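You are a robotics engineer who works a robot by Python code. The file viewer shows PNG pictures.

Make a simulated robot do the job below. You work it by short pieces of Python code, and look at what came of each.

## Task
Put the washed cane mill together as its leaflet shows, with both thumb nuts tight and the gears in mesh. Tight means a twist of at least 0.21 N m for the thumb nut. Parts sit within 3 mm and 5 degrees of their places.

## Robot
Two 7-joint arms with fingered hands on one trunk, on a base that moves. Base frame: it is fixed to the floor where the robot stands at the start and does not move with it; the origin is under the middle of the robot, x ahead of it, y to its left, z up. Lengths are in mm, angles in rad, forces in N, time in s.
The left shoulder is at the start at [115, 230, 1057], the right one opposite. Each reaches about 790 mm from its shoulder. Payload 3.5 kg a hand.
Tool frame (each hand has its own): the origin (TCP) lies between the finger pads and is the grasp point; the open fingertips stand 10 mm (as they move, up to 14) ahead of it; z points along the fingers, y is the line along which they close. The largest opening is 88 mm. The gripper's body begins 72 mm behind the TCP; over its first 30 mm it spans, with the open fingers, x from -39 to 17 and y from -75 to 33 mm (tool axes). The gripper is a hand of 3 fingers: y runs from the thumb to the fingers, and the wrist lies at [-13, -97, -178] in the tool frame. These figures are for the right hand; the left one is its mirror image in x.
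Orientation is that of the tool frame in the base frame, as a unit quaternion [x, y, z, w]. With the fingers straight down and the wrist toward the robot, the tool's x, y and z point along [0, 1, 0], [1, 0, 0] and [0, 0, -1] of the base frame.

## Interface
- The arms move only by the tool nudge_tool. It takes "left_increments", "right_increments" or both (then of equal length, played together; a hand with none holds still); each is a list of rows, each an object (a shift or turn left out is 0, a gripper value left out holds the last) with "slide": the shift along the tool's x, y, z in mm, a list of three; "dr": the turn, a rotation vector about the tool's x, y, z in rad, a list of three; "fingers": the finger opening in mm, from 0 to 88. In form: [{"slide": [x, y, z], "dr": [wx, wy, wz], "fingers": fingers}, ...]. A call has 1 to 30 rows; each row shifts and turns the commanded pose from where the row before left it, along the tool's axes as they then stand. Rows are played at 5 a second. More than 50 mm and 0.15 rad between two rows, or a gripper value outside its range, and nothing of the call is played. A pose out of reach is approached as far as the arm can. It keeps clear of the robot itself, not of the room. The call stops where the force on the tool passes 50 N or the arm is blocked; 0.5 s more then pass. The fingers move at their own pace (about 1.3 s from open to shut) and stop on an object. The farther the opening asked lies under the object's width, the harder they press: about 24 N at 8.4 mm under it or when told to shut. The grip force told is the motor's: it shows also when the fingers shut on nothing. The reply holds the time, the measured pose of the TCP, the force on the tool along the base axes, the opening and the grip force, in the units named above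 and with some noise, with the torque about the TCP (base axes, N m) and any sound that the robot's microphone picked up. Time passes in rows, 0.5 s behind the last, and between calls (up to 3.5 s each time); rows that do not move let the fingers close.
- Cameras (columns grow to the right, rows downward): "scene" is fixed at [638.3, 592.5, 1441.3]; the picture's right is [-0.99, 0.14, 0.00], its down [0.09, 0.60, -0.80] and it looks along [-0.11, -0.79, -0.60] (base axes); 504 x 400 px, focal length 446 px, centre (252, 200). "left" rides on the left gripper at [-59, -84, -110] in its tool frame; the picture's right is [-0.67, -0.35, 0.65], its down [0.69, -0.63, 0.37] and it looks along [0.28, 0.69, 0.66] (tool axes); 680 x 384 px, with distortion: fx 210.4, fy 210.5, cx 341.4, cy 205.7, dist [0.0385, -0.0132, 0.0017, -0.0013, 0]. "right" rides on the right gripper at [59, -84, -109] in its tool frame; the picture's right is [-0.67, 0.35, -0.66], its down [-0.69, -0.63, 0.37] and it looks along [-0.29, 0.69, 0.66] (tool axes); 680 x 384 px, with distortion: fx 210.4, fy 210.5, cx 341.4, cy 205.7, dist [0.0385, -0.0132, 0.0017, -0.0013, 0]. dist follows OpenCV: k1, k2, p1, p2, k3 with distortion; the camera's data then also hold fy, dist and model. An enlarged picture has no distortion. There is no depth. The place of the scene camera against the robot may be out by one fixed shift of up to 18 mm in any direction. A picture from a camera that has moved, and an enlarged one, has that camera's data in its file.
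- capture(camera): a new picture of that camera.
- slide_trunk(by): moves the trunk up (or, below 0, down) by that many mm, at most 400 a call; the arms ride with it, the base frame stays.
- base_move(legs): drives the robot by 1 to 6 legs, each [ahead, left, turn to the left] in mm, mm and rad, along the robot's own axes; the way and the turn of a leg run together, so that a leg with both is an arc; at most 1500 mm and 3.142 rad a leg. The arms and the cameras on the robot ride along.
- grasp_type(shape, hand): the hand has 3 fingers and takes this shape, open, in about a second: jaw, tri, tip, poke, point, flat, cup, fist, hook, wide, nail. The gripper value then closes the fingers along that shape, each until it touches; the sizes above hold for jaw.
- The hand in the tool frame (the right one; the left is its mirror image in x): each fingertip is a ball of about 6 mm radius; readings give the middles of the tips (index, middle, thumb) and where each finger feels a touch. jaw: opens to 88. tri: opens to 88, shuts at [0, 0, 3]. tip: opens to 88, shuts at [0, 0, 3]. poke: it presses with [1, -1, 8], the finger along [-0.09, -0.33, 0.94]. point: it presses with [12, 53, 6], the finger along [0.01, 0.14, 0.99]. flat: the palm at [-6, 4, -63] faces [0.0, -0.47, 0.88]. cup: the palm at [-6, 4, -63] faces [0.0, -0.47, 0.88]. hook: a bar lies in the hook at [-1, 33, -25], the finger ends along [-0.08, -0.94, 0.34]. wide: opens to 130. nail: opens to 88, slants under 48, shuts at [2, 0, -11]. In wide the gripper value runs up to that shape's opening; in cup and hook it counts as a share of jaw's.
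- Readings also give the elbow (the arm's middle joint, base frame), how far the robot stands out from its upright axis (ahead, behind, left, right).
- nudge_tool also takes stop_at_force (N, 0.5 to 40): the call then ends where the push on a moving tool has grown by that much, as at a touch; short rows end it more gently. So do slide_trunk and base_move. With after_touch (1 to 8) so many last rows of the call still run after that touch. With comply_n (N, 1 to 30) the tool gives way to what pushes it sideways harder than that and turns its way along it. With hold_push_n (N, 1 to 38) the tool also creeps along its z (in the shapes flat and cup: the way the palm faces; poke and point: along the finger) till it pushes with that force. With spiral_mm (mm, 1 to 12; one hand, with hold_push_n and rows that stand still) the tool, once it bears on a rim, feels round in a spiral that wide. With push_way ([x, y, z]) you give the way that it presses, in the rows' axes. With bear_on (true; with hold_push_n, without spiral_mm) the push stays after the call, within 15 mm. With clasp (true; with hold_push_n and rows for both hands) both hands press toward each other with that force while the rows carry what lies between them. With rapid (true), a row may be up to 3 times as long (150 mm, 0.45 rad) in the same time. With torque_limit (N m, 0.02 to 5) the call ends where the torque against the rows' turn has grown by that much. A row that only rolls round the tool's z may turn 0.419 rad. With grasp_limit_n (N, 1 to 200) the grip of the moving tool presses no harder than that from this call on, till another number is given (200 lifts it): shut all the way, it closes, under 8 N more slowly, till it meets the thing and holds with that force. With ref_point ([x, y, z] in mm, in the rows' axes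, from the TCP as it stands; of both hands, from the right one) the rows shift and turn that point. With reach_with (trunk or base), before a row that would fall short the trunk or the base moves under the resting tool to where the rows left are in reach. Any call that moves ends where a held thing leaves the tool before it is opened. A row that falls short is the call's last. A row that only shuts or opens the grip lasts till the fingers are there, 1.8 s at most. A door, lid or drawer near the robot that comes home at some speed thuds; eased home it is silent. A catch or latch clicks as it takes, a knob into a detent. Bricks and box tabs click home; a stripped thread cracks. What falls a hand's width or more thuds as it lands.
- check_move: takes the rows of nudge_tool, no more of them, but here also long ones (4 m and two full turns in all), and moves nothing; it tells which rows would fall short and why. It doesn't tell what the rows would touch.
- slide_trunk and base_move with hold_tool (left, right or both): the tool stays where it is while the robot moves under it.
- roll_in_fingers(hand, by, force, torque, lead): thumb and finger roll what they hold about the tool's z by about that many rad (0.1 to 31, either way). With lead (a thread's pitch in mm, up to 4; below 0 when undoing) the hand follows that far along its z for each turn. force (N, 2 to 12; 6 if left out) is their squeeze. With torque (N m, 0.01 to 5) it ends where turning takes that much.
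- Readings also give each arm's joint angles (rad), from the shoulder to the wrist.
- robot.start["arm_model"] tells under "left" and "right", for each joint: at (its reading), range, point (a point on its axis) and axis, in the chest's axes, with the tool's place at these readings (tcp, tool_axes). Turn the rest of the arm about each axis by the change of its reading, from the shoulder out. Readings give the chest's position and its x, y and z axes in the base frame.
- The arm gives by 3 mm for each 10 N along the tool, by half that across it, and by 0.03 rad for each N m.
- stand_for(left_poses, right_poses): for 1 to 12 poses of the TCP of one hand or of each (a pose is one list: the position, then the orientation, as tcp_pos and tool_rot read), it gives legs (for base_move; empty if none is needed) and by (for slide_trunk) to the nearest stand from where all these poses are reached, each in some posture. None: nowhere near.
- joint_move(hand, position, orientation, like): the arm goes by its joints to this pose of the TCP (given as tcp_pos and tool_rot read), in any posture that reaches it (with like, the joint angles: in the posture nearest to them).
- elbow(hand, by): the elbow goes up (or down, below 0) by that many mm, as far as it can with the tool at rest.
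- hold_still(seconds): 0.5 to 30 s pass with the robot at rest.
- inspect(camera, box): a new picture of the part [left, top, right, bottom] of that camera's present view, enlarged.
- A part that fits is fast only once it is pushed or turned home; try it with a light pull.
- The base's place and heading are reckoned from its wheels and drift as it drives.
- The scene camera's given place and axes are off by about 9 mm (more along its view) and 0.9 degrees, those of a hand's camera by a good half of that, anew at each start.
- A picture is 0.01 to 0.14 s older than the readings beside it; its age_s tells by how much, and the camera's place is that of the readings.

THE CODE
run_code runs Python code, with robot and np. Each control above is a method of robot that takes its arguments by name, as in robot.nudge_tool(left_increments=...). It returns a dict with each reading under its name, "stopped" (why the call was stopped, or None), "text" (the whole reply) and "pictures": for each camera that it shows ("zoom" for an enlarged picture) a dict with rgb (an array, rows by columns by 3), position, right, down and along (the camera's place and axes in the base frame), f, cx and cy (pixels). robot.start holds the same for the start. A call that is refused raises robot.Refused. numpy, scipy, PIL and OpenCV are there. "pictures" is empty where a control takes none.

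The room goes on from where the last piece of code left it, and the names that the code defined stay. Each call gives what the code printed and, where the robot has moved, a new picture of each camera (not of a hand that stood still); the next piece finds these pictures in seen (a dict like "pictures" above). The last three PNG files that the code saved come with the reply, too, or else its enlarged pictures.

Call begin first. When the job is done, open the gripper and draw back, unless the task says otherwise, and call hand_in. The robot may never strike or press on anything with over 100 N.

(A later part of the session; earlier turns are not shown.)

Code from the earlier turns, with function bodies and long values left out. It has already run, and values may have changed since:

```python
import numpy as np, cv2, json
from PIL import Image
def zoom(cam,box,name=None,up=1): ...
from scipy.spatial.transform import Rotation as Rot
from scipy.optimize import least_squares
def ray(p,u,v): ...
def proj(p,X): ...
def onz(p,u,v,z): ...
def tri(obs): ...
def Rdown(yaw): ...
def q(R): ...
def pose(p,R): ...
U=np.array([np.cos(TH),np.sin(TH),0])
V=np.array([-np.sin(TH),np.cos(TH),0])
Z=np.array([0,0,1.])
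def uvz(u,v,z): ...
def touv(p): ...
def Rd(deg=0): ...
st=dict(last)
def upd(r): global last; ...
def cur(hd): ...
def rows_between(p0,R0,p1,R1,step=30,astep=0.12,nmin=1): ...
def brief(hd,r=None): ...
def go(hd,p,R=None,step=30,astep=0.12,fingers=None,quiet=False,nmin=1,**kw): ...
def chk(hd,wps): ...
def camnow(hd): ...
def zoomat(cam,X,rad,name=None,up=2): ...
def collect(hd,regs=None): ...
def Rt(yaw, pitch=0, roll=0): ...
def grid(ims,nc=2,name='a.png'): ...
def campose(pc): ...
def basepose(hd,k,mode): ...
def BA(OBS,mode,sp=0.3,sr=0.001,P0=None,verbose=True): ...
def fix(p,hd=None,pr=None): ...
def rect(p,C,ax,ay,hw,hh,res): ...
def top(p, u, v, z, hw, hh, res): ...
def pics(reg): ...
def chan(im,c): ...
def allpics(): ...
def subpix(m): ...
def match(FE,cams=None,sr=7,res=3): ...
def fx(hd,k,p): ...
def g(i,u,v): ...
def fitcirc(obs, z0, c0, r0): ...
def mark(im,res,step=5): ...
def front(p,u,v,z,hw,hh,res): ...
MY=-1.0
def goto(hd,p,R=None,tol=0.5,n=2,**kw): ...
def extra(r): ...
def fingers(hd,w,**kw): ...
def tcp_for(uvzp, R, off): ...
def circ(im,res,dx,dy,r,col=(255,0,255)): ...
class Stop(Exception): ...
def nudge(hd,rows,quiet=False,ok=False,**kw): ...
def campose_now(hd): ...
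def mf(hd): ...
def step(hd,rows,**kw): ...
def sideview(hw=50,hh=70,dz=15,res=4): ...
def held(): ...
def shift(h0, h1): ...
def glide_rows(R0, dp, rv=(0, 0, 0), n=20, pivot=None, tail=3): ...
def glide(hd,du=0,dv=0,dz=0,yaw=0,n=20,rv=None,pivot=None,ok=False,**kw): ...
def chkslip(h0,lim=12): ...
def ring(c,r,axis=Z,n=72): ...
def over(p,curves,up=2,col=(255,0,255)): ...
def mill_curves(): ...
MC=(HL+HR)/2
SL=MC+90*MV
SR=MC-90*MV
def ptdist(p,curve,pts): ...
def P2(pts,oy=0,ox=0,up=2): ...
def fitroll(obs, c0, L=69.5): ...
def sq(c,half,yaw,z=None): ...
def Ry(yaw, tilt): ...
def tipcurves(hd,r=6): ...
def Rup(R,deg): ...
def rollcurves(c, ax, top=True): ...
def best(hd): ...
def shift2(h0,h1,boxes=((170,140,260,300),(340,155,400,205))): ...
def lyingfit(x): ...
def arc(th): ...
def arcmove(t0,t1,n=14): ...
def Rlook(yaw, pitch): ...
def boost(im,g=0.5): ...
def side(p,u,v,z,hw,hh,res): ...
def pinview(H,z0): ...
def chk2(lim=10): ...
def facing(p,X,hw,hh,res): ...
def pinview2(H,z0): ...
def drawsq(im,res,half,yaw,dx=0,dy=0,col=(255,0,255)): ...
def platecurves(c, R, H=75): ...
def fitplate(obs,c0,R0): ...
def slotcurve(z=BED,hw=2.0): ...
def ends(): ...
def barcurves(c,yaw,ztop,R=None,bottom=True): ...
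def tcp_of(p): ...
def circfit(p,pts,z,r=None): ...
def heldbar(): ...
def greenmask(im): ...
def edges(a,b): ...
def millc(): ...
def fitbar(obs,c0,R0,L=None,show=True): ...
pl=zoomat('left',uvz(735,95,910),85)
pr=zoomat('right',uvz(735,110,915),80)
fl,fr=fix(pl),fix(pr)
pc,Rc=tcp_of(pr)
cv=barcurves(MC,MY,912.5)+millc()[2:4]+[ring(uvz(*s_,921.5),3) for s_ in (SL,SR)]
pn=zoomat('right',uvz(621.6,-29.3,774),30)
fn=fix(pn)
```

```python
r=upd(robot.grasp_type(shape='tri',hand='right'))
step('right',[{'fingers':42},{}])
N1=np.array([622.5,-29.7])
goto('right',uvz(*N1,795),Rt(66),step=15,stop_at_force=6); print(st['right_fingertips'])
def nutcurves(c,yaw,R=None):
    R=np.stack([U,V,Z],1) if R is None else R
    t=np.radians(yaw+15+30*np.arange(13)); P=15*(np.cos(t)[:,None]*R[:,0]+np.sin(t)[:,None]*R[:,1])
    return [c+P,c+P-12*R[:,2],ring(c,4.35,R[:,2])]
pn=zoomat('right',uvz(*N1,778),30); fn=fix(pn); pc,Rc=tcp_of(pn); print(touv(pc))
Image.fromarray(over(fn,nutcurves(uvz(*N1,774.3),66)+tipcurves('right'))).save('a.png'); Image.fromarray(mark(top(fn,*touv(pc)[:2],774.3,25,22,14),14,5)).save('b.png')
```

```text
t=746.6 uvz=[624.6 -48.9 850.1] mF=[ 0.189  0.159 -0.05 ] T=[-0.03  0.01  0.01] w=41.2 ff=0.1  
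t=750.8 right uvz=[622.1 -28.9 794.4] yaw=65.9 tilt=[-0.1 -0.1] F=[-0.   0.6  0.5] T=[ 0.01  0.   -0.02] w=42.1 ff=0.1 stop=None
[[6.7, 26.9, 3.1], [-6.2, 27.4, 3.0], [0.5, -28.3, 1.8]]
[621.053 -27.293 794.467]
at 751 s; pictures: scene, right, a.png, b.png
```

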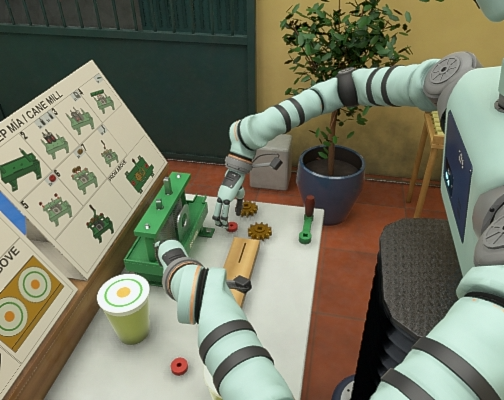

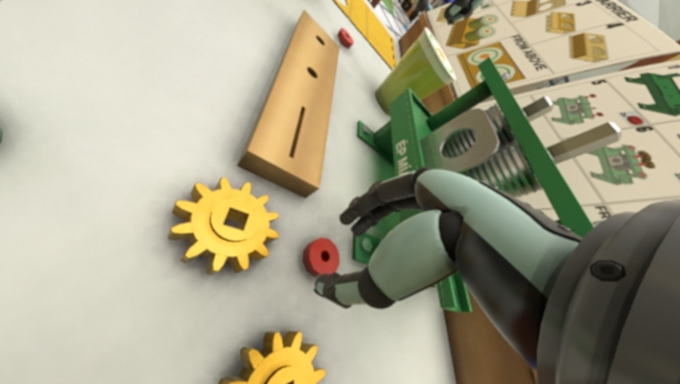

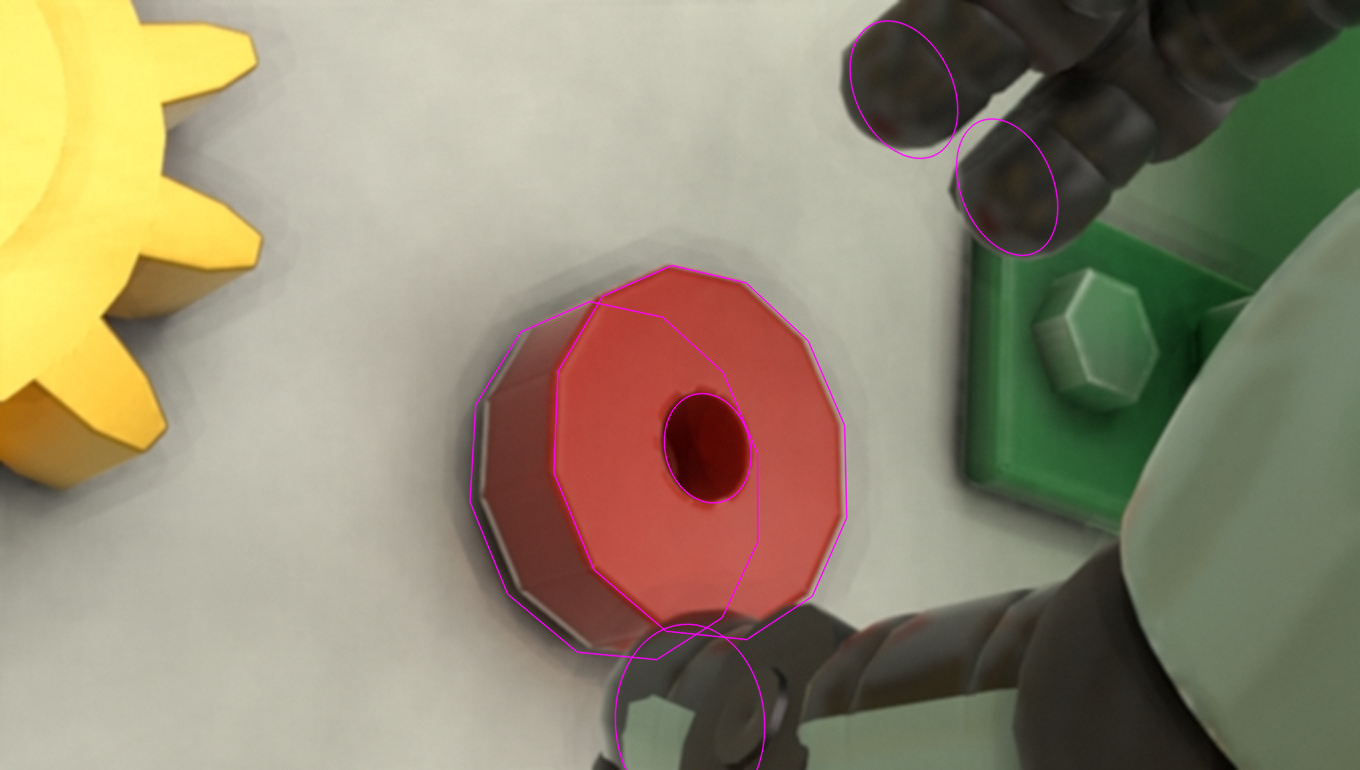

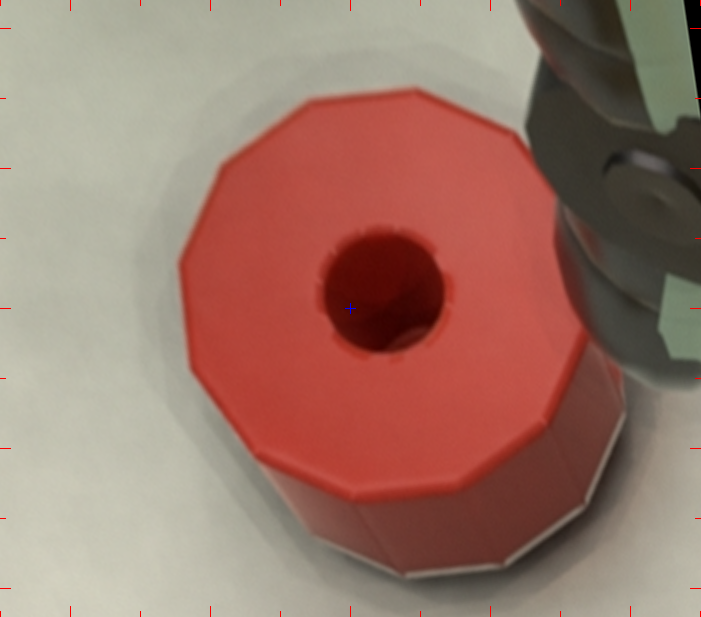

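```python
glide('right',1.1,-2.4,-21.8,n=14,stop_at_force=3)
r=step('right',[{'fingers':0},{},{},{}],grasp_limit_n=12); print(st['right_fingertips'],st['right_touch'])
glide('right',0,0,15,n=8)
pn=zoomat('right',cur('right')[0],30); fn=fix(pn); pc,Rc=tcp_of(pn); print(touv(pc))
Image.fromarray(over(fn,nutcurves(pc+2*Z,66))).save('a.png')
```

```text
t=754.3 uvz=[623.6 -31.  772.3] mF=[-0.151 -0.052 -0.06 ] T=[-0.02 -0.03  0.  ] w=42.1 ff=0.1  
t=756.0 uvz=[623.8 -31.2 772.3] mF=[0.246 0.084 0.3  ] T=[0.01 0.   0.01] w=21.9 ff=8.3  
[[7.7, 17.8, 2.6], [-6.4, 18.0, 2.9], [0.5, -17.8, 3.4]] [[5.2, 13.8, 3.1], [-7.4, 13.1, 3.0], [-0.6, -13.2, 3.2]]
t=758.3 uvz=[624.3 -31.1 788. ] mF=[ 0.026 -0.541 -0.15 ] T=[ 0.01  0.   -0.01] w=22.3 ff=8.7  
[623.17  -28.608 787.926]
at 758 s; pictures: scene, right, a.png
```

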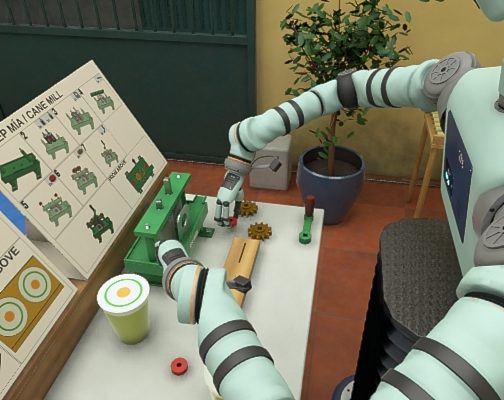

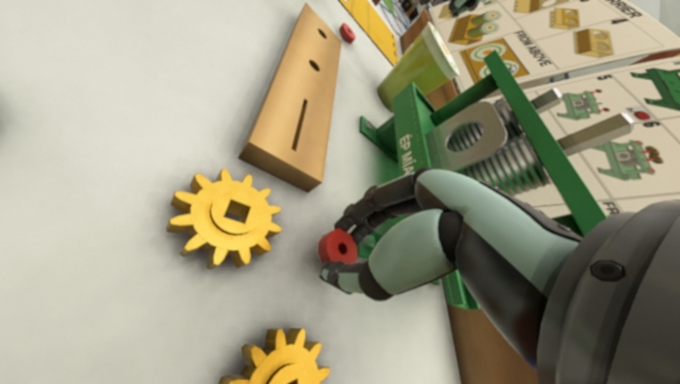

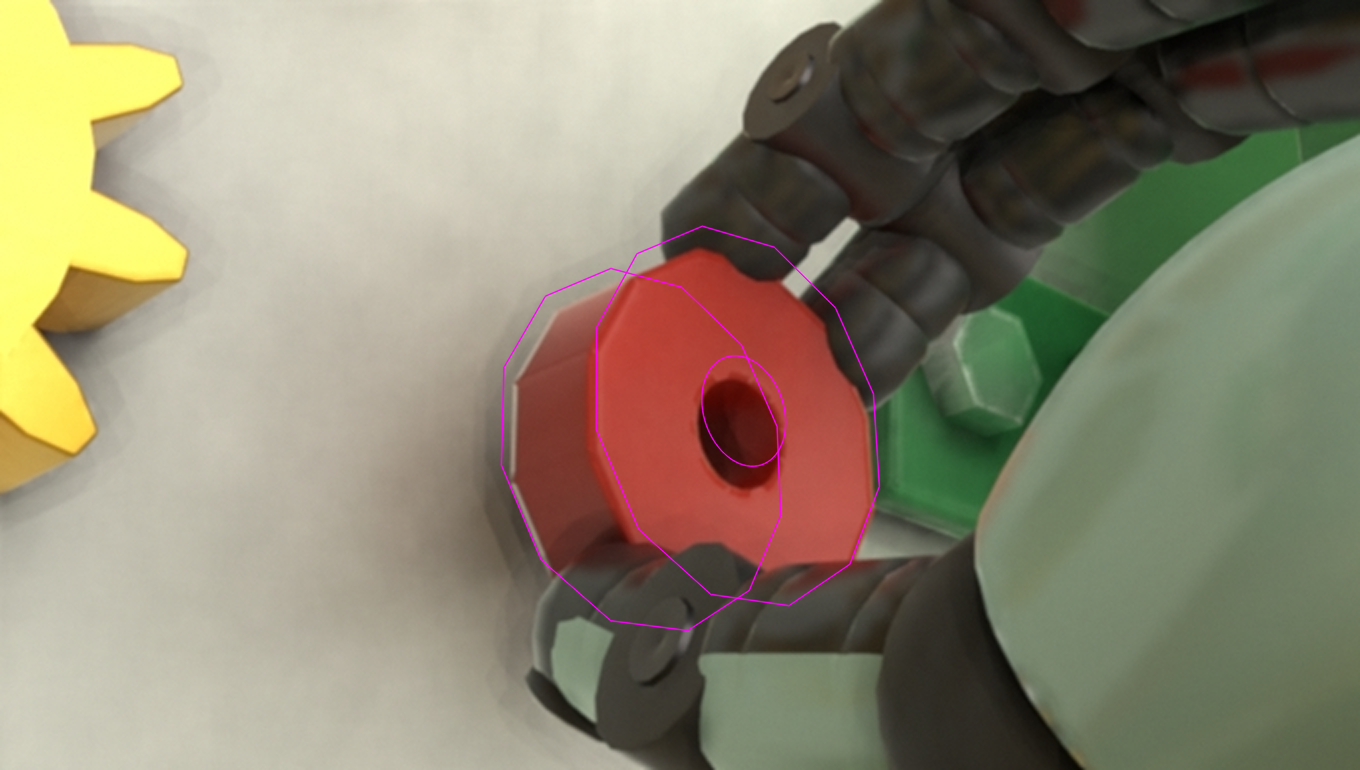

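```python
def fitnut(p,tops,bots,hole,c0,yaw,T=10.6,rad=14.85):
    def model(x):
        R=Rot.from_rotvec(x[3:6]/100).as_matrix()@np.stack([U,V,Z],1); c=c0+x[:3]
        t=np.radians(yaw+15+30*np.arange(12)); P=rad*(np.cos(t)[:,None]*R[:,0]+np.sin(t)[:,None]*R[:,1])
        return c,R,c+P,c+P-T*R[:,2]
    def f(x):
        c,R,A,B=model(x); a=proj(p,A); b=proj(p,B); r=[]
        for pts,m in((tops,a),(bots,b)):
            for q in P2(pts) if len(pts) else []:
                k=np.argmin(np.linalg.norm(m-q,axis=1)); r+=list(m[k]-q)
        if hole is not None: r+=list(2*(proj(p,c)[0]-P2([hole])[0]))
        return r+[x[2]*1.0]
    x0=np.zeros(6)
    if hole is not None: x0[:3]=onz(p,*P2([hole])[0],c0[2])-c0
    s_=least_squares(f,x0,loss='soft_l1'); c,R,_,_=model(s_.x)
    print('top',touv(c).round(2),'normal',touv(R[:,2]).round(3),'dyaw',round(np.degrees(s_.x[5]/100),1),'rms',np.round(np.sqrt(np.mean(s_.fun**2)),2)); return c,R
c,R=fitnut(fn,[(700,248),(631,275),(591,348),(591,452),(868,412),(872,510)],[(556,314),(516,385),(513,483)],(740,433),pc+2*Z,66)
NT=Rc.T@(c-pc); print('in tool',NT.round(2))
glide('right',0,0,70,n=12)
glide('right',50,17,95,n=16)
glide('right',35,0,0,n=10,stop_at_force=5); brief('right'); print(touv(st['right_elbow']),st['right_joint angles'])
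pr=zoomat('right',uvz(725,-12,930),40); fr=fix(pr); pc,Rc=tcp_of(pr); print(touv(pc))
cv=barcurves(MC,MY,913,bottom=False)+[ring(uvz(*s_,921.5),3) for s_ in (SL,SR)]
Image.fromarray(over(fr,cv+nutcurves(pc+Rc@NT,66))).save('a.png')
```

```text
top [623.75 -30.02 788.89] normal [-0.013 -0.003  1.   ] dyaw -0.5 rms 1.05
in tool [-1.1  -1.06 -0.96]
t=761.4 uvz=[623.3 -31.8 858.1] mF=[ 0.283  0.192 -0.14 ] T=[-0.    0.01 -0.03] w=19.3 ff=8.3  
t=765.3 uvz=[673.4 -13.4 954.4] mF=[-0.08  -0.291 -0.21 ] T=[0.02 0.01 0.  ] w=19.3 ff=8.9  
t=768.2 uvz=[709.6 -14.6 953.7] mF=[-0.172  0.195 -0.33 ] T=[-0.01 -0.03  0.  ] w=19.3 ff=8.4  
t=768.2 right uvz=[709.6 -14.6 953.7] yaw=65.9 tilt=[-0.1 -0.1] F=[-0.1 -0.7  0.5] T=[-0.01 -0.03  0.  ] w=19.3 ff=8.4 stop=None
[ 430.363 -253.049 1103.7  ] [1.342, 0.953, -0.937, 1.349, 2.124, -1.339, -0.188]
[706.476 -13.777 953.883]
at 768 s; pictures: scene, right, a.png
```

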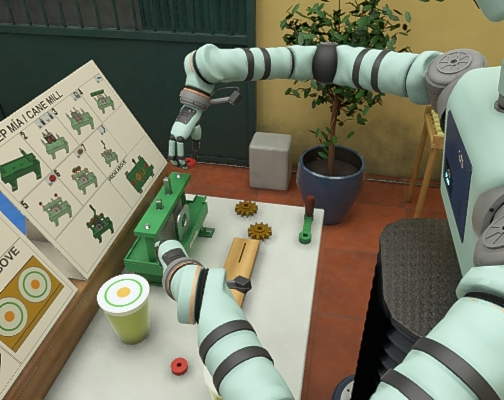

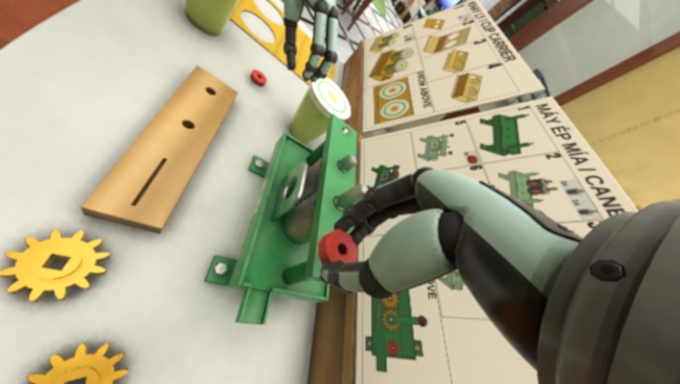

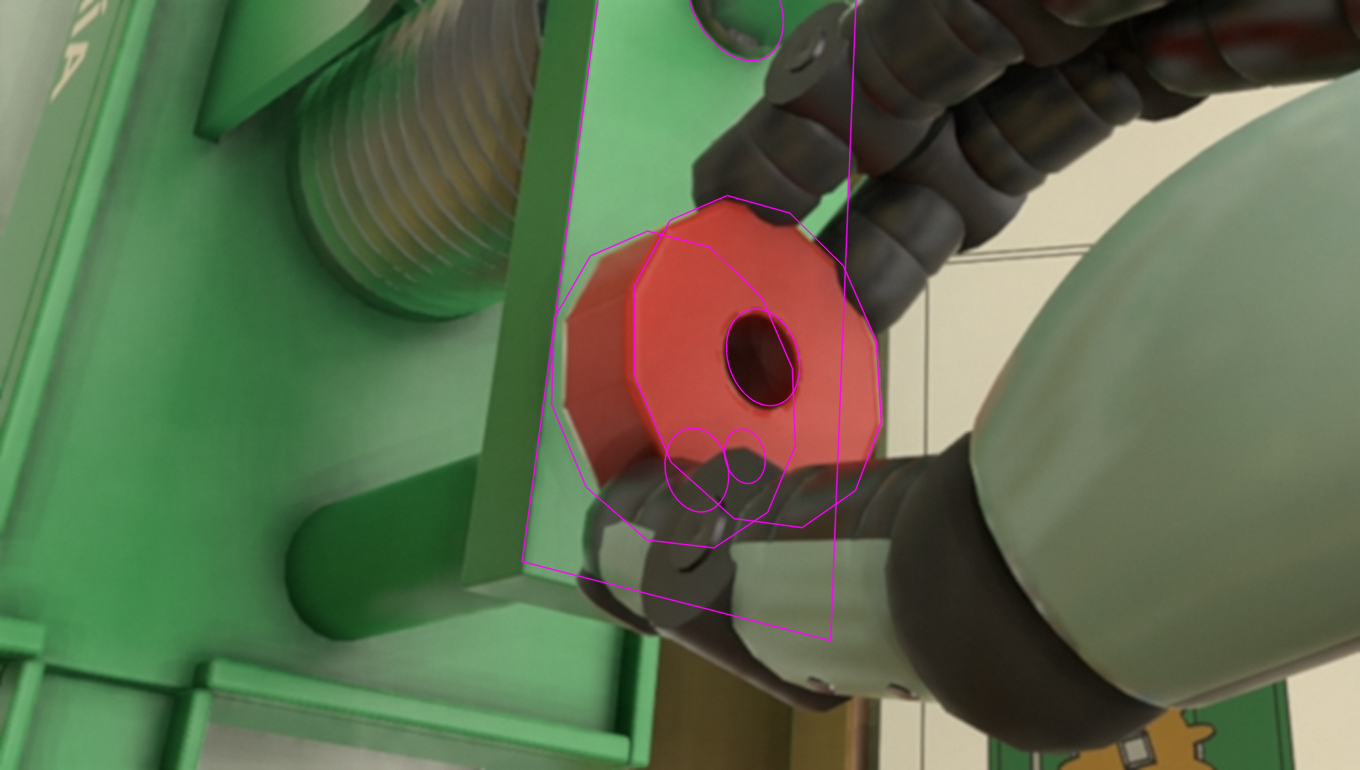

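```python
glide('right',25.5,2.5,-3,n=10,stop_at_force=4)
pr=zoomat('right',uvz(733,-12,930),32); fr=fix(pr); pc,Rc=tcp_of(pr); print(touv(pc), touv(pc+Rc@NT))
pl=zoomat('left',uvz(733,-12,930),32); fl=fix(pl)
Image.fromarray(over(fr,cv+nutcurves(pc+Rc@NT,66))).save('a.png'); Image.fromarray(over(fl,cv+nutcurves(pc+Rc@NT,66))).save('b.png')
```

```text
t=771.2 uvz=[734.6 -11.7 949.5] mF=[-0.216 -0.295 -0.31 ] T=[ 0.03 -0.01 -0.02] w=19.1 ff=8.2  
[733.624 -11.388 949.571] [734.199 -12.802 950.534]
at 771 s; pictures: scene, right, a.png, b.png
```

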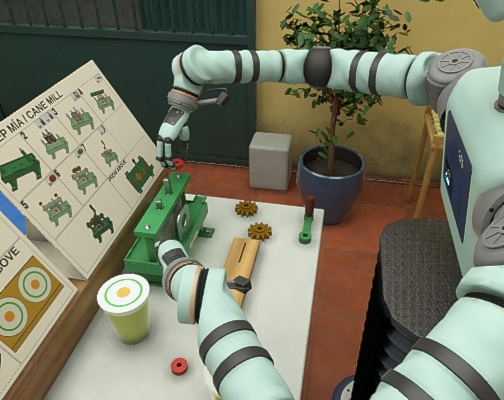

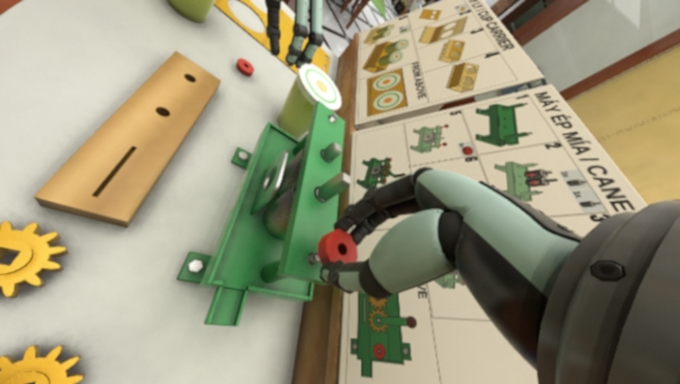

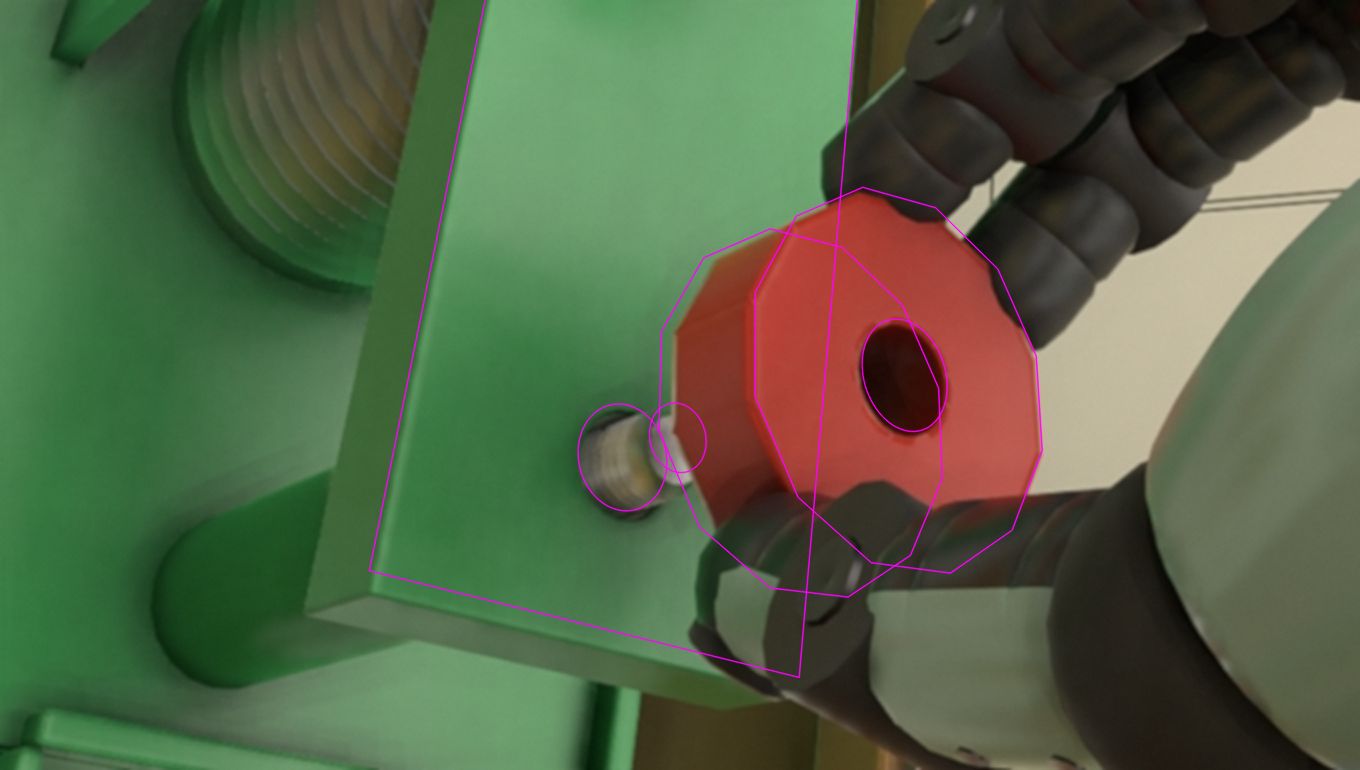

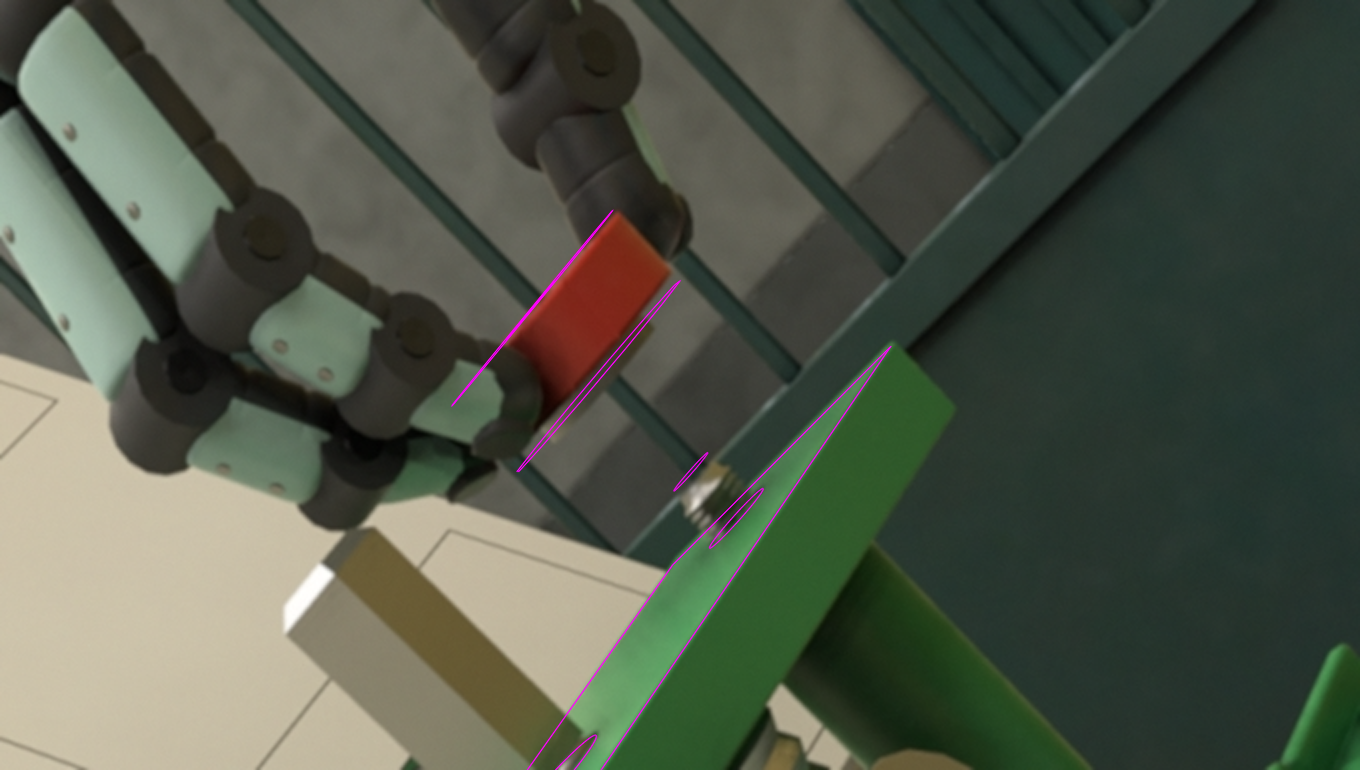

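```python
s1=onz(fr,*P2([(683,450)])[0],921); s2=onz(fr,*P2([(627,464)])[0],913); n1=onz(fr,*P2([(904,379)])[0],(pc+Rc@NT)[2])
print(touv(s1),touv(s2),touv(n1))
d=touv((s1+s2)/2-n1); print(d)
glide('right',d[0],d[1],-13,n=10,stop_at_force=3)
pl=zoomat('left',uvz(733,-12,925),20); fl=fix(pl); a=over(fl,[])
r=step('right',[{'slide':[0,0,0.5]}]*20,stop_at_force=2.5)
r=upd(robot.hold_still(seconds=0.5)); print(mf('right'),touv(st['right_torque']))
pl=zoomat('left',uvz(733,-12,925),20); fl=fix(pl); b=over(fl,[])
grid([a[150:620,330:1030],b[150:620,330:1030]],2,'a.png')
pr=zoomat('right',uvz(733,-12,925),30); fr=fix(pr); pc,Rc=tcp_of(pr); print(touv(pc), touv(pc+Rc@NT))
Image.fromarray(over(fr,cv+nutcurves(pc+Rc@NT,66)[::2])).save('b.png')
```

```text
[734.317 -12.727 921.   ] [733.828 -12.504 913.   ] [734.136 -13.202 950.534]
[ -0.064   0.587 -33.534]
t=774.0 uvz=[733.8 -10.7 936.1] mF=[ 0.211  0.093 -0.42 ] T=[0.   0.   0.02] w=19.0 ff=8.1  
t=778.2 uvz=[735.2 -11.5 929.7] mF=None T=[ 0.03 -0.01  0.01] w=20.9 ff=9.8 stopped in row 18 (right hand): the force on the tool changed by as much as was asked; the commanded pose now lies on the row's line, as far along as the tool got 
[-2.323 -0.252 -0.4  ] [ 0.006 -0.019  0.01 ]
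[733.206 -10.737 929.912] [733.777 -12.152 930.877]
at 779 s; pictures: scene, right, a.png, b.png
```

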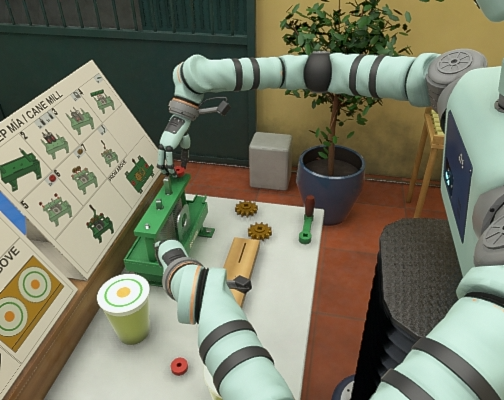

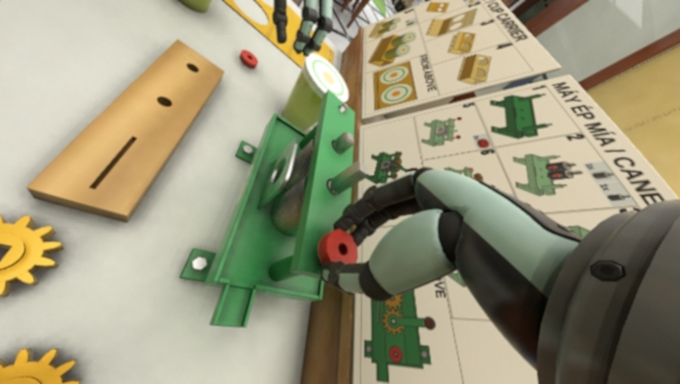

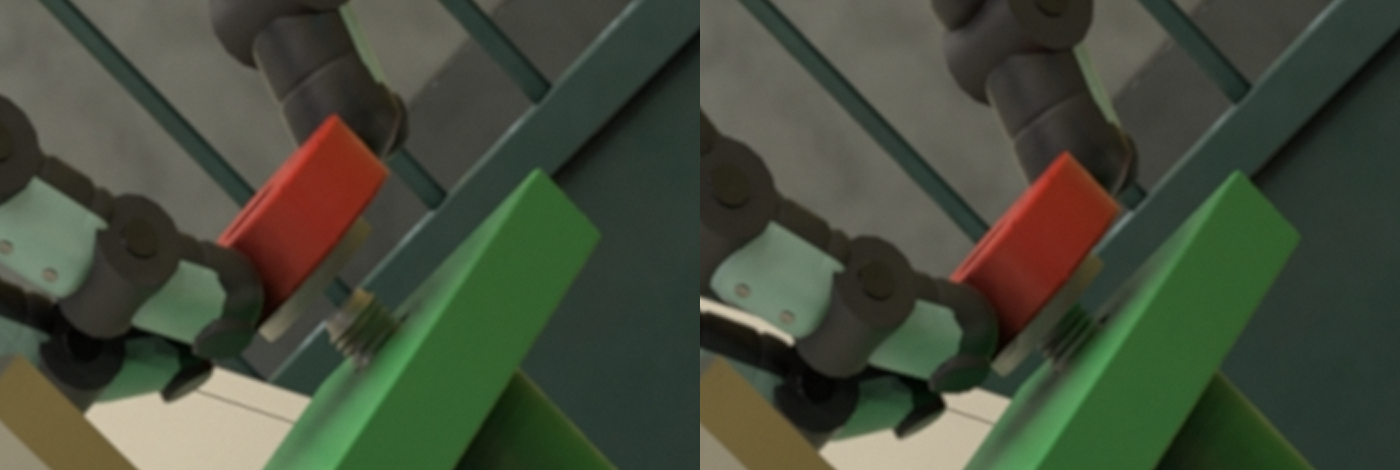

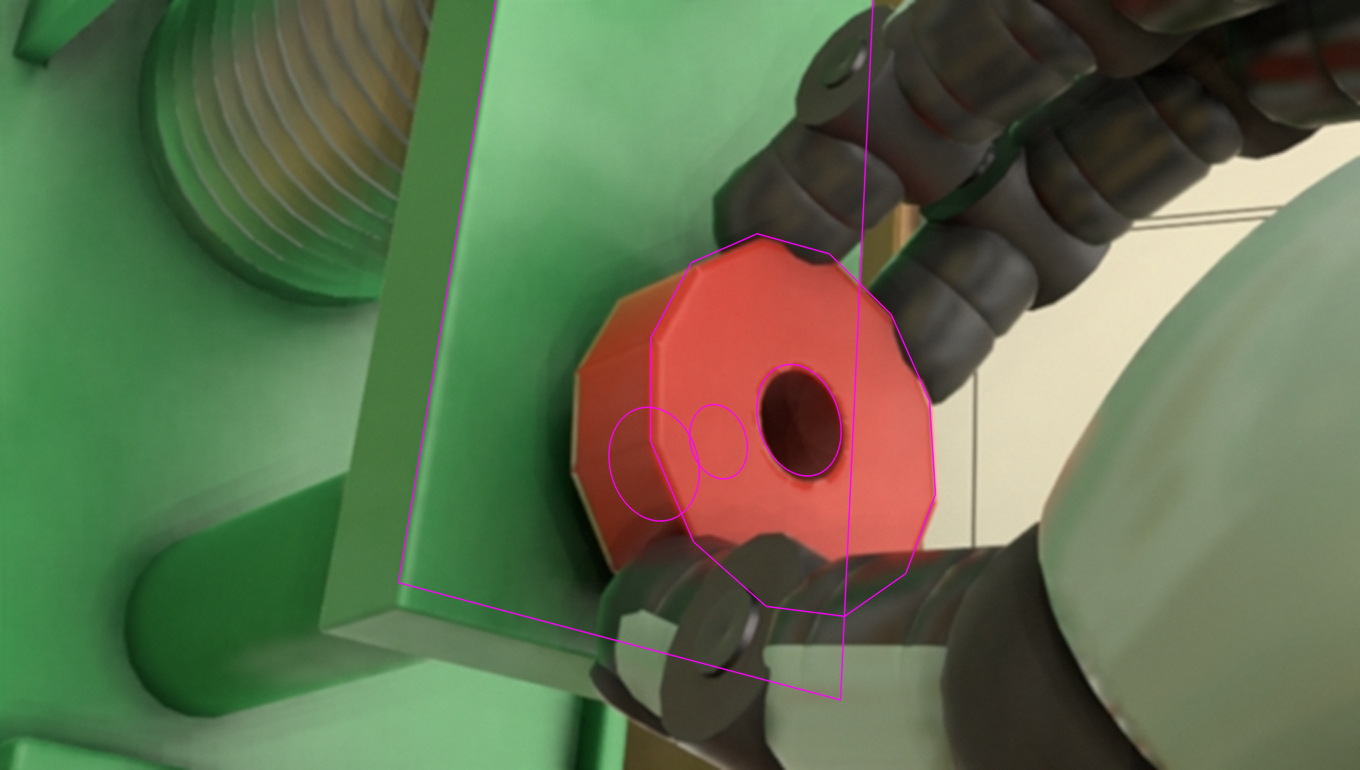

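```python
glide('right',-0.7,0,0,n=2)
z0=cur('right')[0][2]
r=step('right',[{}]*3+[{'dr':[0,0,0.1]}]*17+[{}]*3,hold_push_n=3,ref_point=[float(NT[0])+0.3,float(NT[1]),0],torque_limit=0.12)
brief('right'); print([l for l in r['text'].split('\n') if not l.startswith(('left','right','chest','robot','stands','trunk','time'))])
pl=zoomat('left',uvz(733,-12,925),20); fl=fix(pl); a=over(fl,[])
grid([b[150:620,330:1030],a[150:620,330:1030]],2,'a.png')
pr=zoomat('right',uvz(733,-12,925),30); fr=fix(pr); pc,Rc=tcp_of(pr); print(touv(pc), touv(pc+Rc@NT))
Image.fromarray(over(fr,cv)).save('b.png')
```

```text
t=779.8 uvz=[734.7 -11.3 929.4] mF=[0.478 0.395 1.15 ] T=[-0.03 -0.02  0.02] w=21.5 ff=8.4  
t=784.6 uvz=[735.4 -10.6 929.3] mF=[-0.883  2.066  2.29 ] T=[ 0.02 -0.02  0.  ] w=21.8 ff=12.0  
t=784.6 right uvz=[735.4 -10.6 929.3] yaw=-31.6 tilt=[0.1 0.1] F=[-1.6  1.8  2.5] T=[ 0.02 -0.02  0.  ] w=21.8 ff=12.0 stop=None
[]
[736.513 -11.111 929.417] [735.036 -11.496 930.38 ]
at 785 s; pictures: scene, right, a.png, b.png
```

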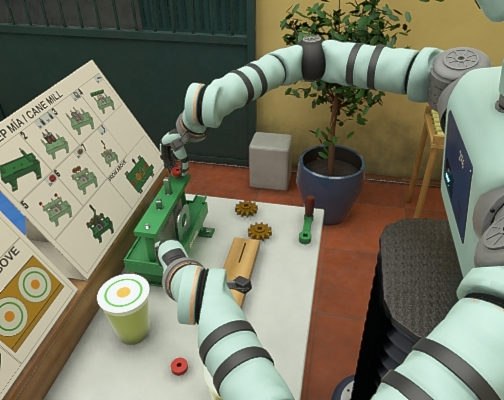

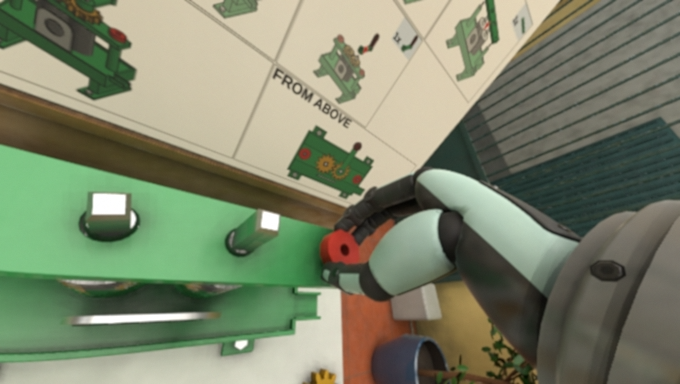

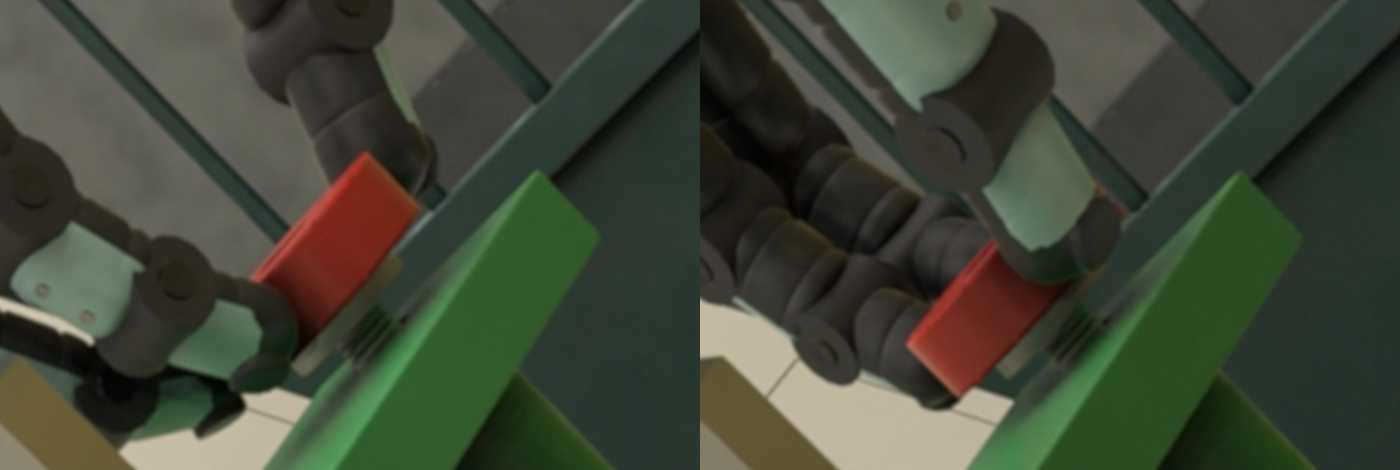

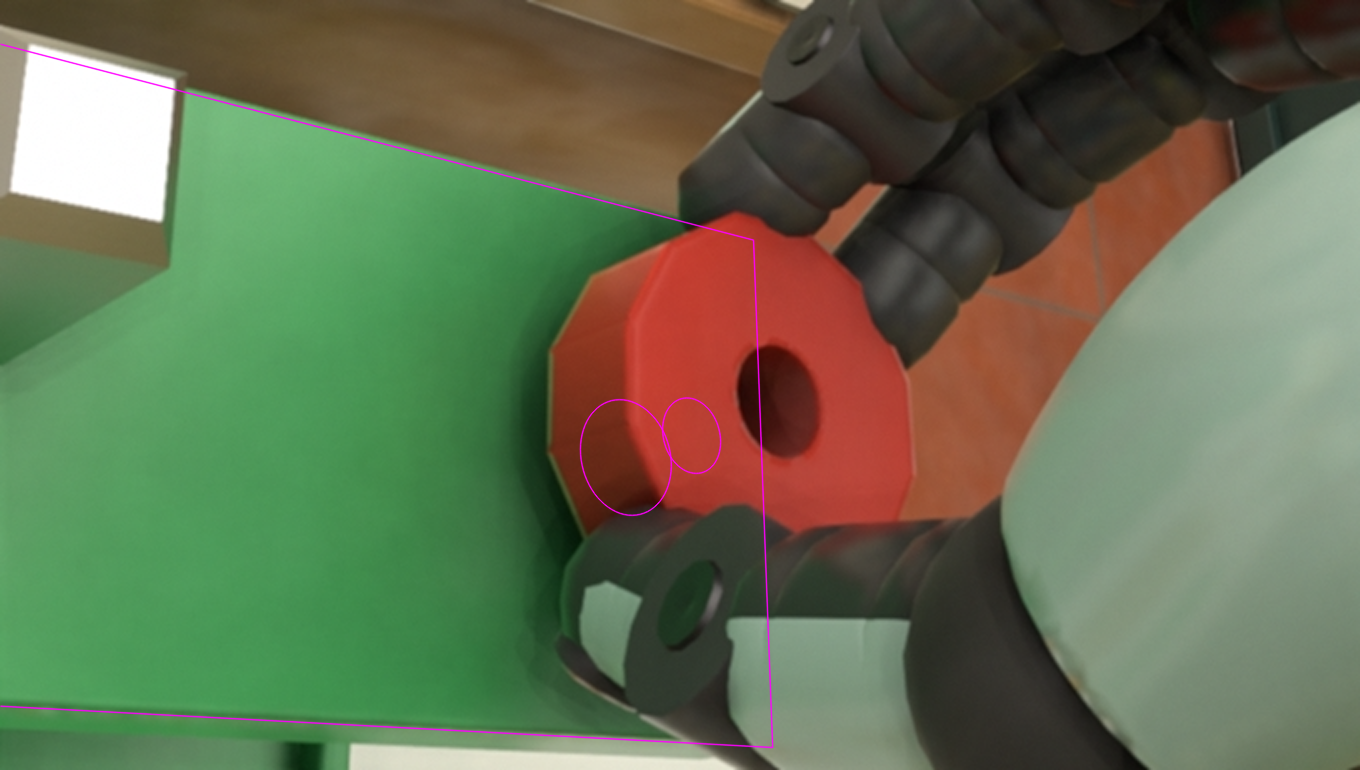

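```python
r=step('right',[{'slide':[0,0,-0.4]}]*4+[{}]*3)
r=step('right',[{'slide':[0,0,-0.4]}]*3+[{}]*3)
pl=zoomat('left',uvz(733,-12,925),20); fl=fix(pl); b=over(fl,[])
grid([a[150:620,330:1030],b[150:620,330:1030]],2,'a.png')
```

```text
t=786.1 uvz=[735.2 -10.6 929.7] mF=[ 0.855  2.361 -0.29 ] T=[0.03 0.01 0.01] w=21.7 ff=12.3  
t=787.4 uvz=[735.3 -10.7 929.8] mF=[-0.871  2.313 -1.21 ] T=[-0.03  0.04  0.02] w=21.7 ff=12.1
at 787 s; pictures: scene, a.png
```

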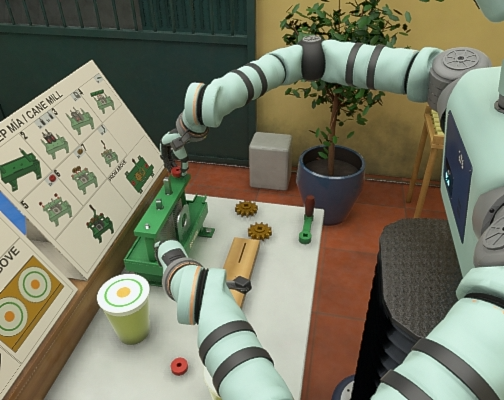

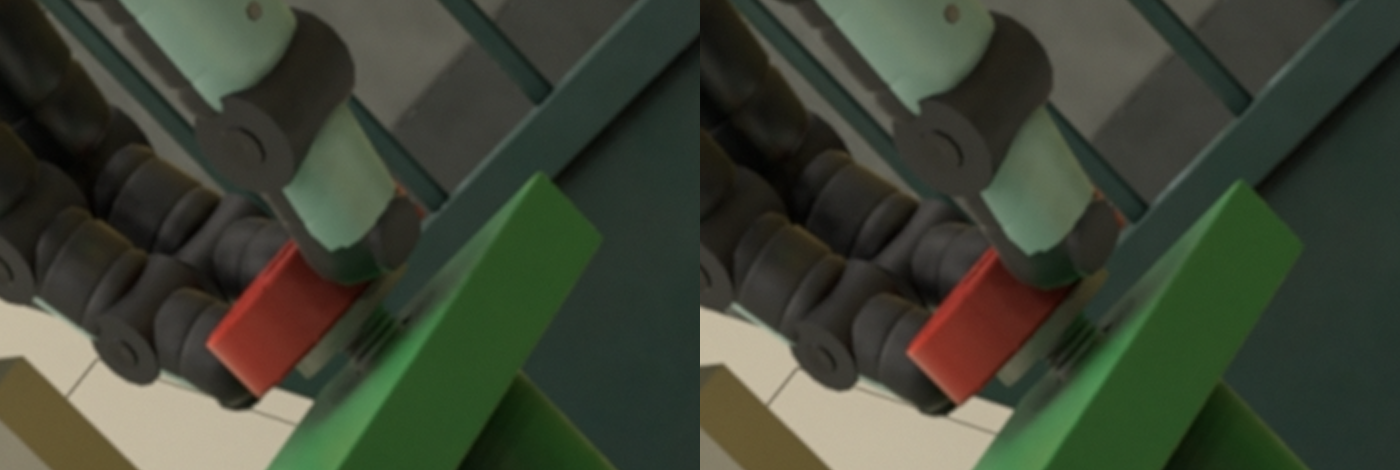

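```python
r=glide('right',0,0.9,0.6,n=3)
r=step('right',[{'slide':[0,0,-0.4]}]*3+[{}]*3)
pl=zoomat('left',uvz(733,-12,925),20); fl=fix(pl); b=over(fl,[])
grid([a[150:620,330:1030],b[150:620,330:1030]],2,'a.png')
```

```text
t=788.7 uvz=[736.2 -10.9 930.5] mF=[-1.48   0.532 -3.18 ] T=[ 0.03  0.02 -0.01] w=21.7 ff=12.1  
t=790.0 uvz=[735.9 -10.9 931. ] mF=[ 0.093  0.348 -5.55 ] T=[-0.03 -0.02  0.06] w=21.4 ff=12.0
at 790 s; pictures: scene, a.png
```

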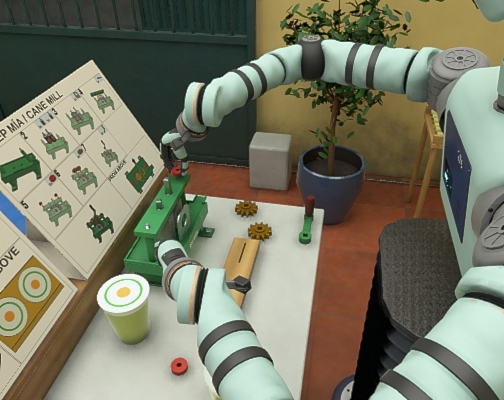

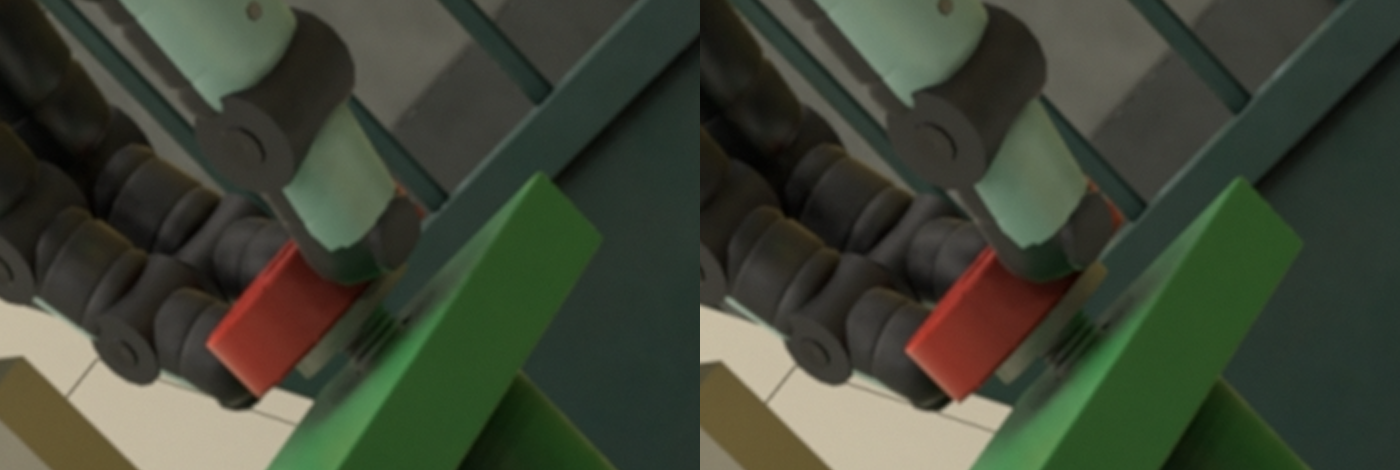

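```python
glide('right',0,0,-2.5,n=3)
step('right',[{'fingers':42},{}],grasp_limit_n=200)
glide('right',0,0,40,n=8)
glide('right',0,0,0,yaw=55,n=10)
r=upd(robot.grasp_type(shape='tip',hand='right'))
step('right',[{'fingers':42},{}])
glide('right',-1.3,-0.6,-22,n=8,stop_at_force=4); brief('right'); print(st['right_fingertips'])
pr=zoomat('right',uvz(733,-12,930),30); fr=fix(pr); pc,Rc=tcp_of(pr); print(touv(pc))
Image.fromarray(mark(top(fr,*touv(pc)[:2],930.4,25,22,14),14,5)).save('b.png')
Image.fromarray(over(fr,cv+tipcurves('right'))).save('a.png')
```

```text
t=791.5 uvz=[736.1 -11.  930.3] mF=[ 0.606  0.238 -1.8  ] T=[-0.    0.04 -0.03] w=22.6 ff=8.8  
t=793.1 uvz=[736.1 -10.7 930.7] mF=[-0.039  0.114 -0.43 ] T=[ 0.03 -0.02  0.  ] w=41.1 ff=0.0  
t=796.0 uvz=[735.4 -11.4 970.4] mF=[0.068 0.203 0.12 ] T=[ 0.01 -0.02  0.  ] w=41.1 ff=0.1  
t=798.6 uvz=[735.6 -12.2 970.2] mF=[ 0.21 -0.15  0.45] T=[-0.   -0.02  0.02] w=41.1 ff=0.0  
t=801.0 uvz=[735.6 -12.2 970.2] mF=[ 0.134 -0.113  0.09 ] T=[-0.01 -0.01  0.02] w=42.3 ff=0.1  
t=803.3 uvz=[733.6 -12.4 948. ] mF=[-0.277 -0.179  0.01 ] T=[0.03 0.01 0.02] w=42.8 ff=0.0  
t=803.3 right uvz=[733.6 -12.4 948. ] yaw=23.3 tilt=[-0.3 -0.1] F=[ 0.1 -0.8  0.4] T=[0.03 0.01 0.02] w=42.8 ff=0.0 stop=None
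[[0.1, 27.7, 2.8], [-7.0, -2.8, -39.0], [-0.4, -28.0, 2.8]]
[734.596 -11.642 947.855]
at 803 s; pictures: scene, right, b.png, a.png
```

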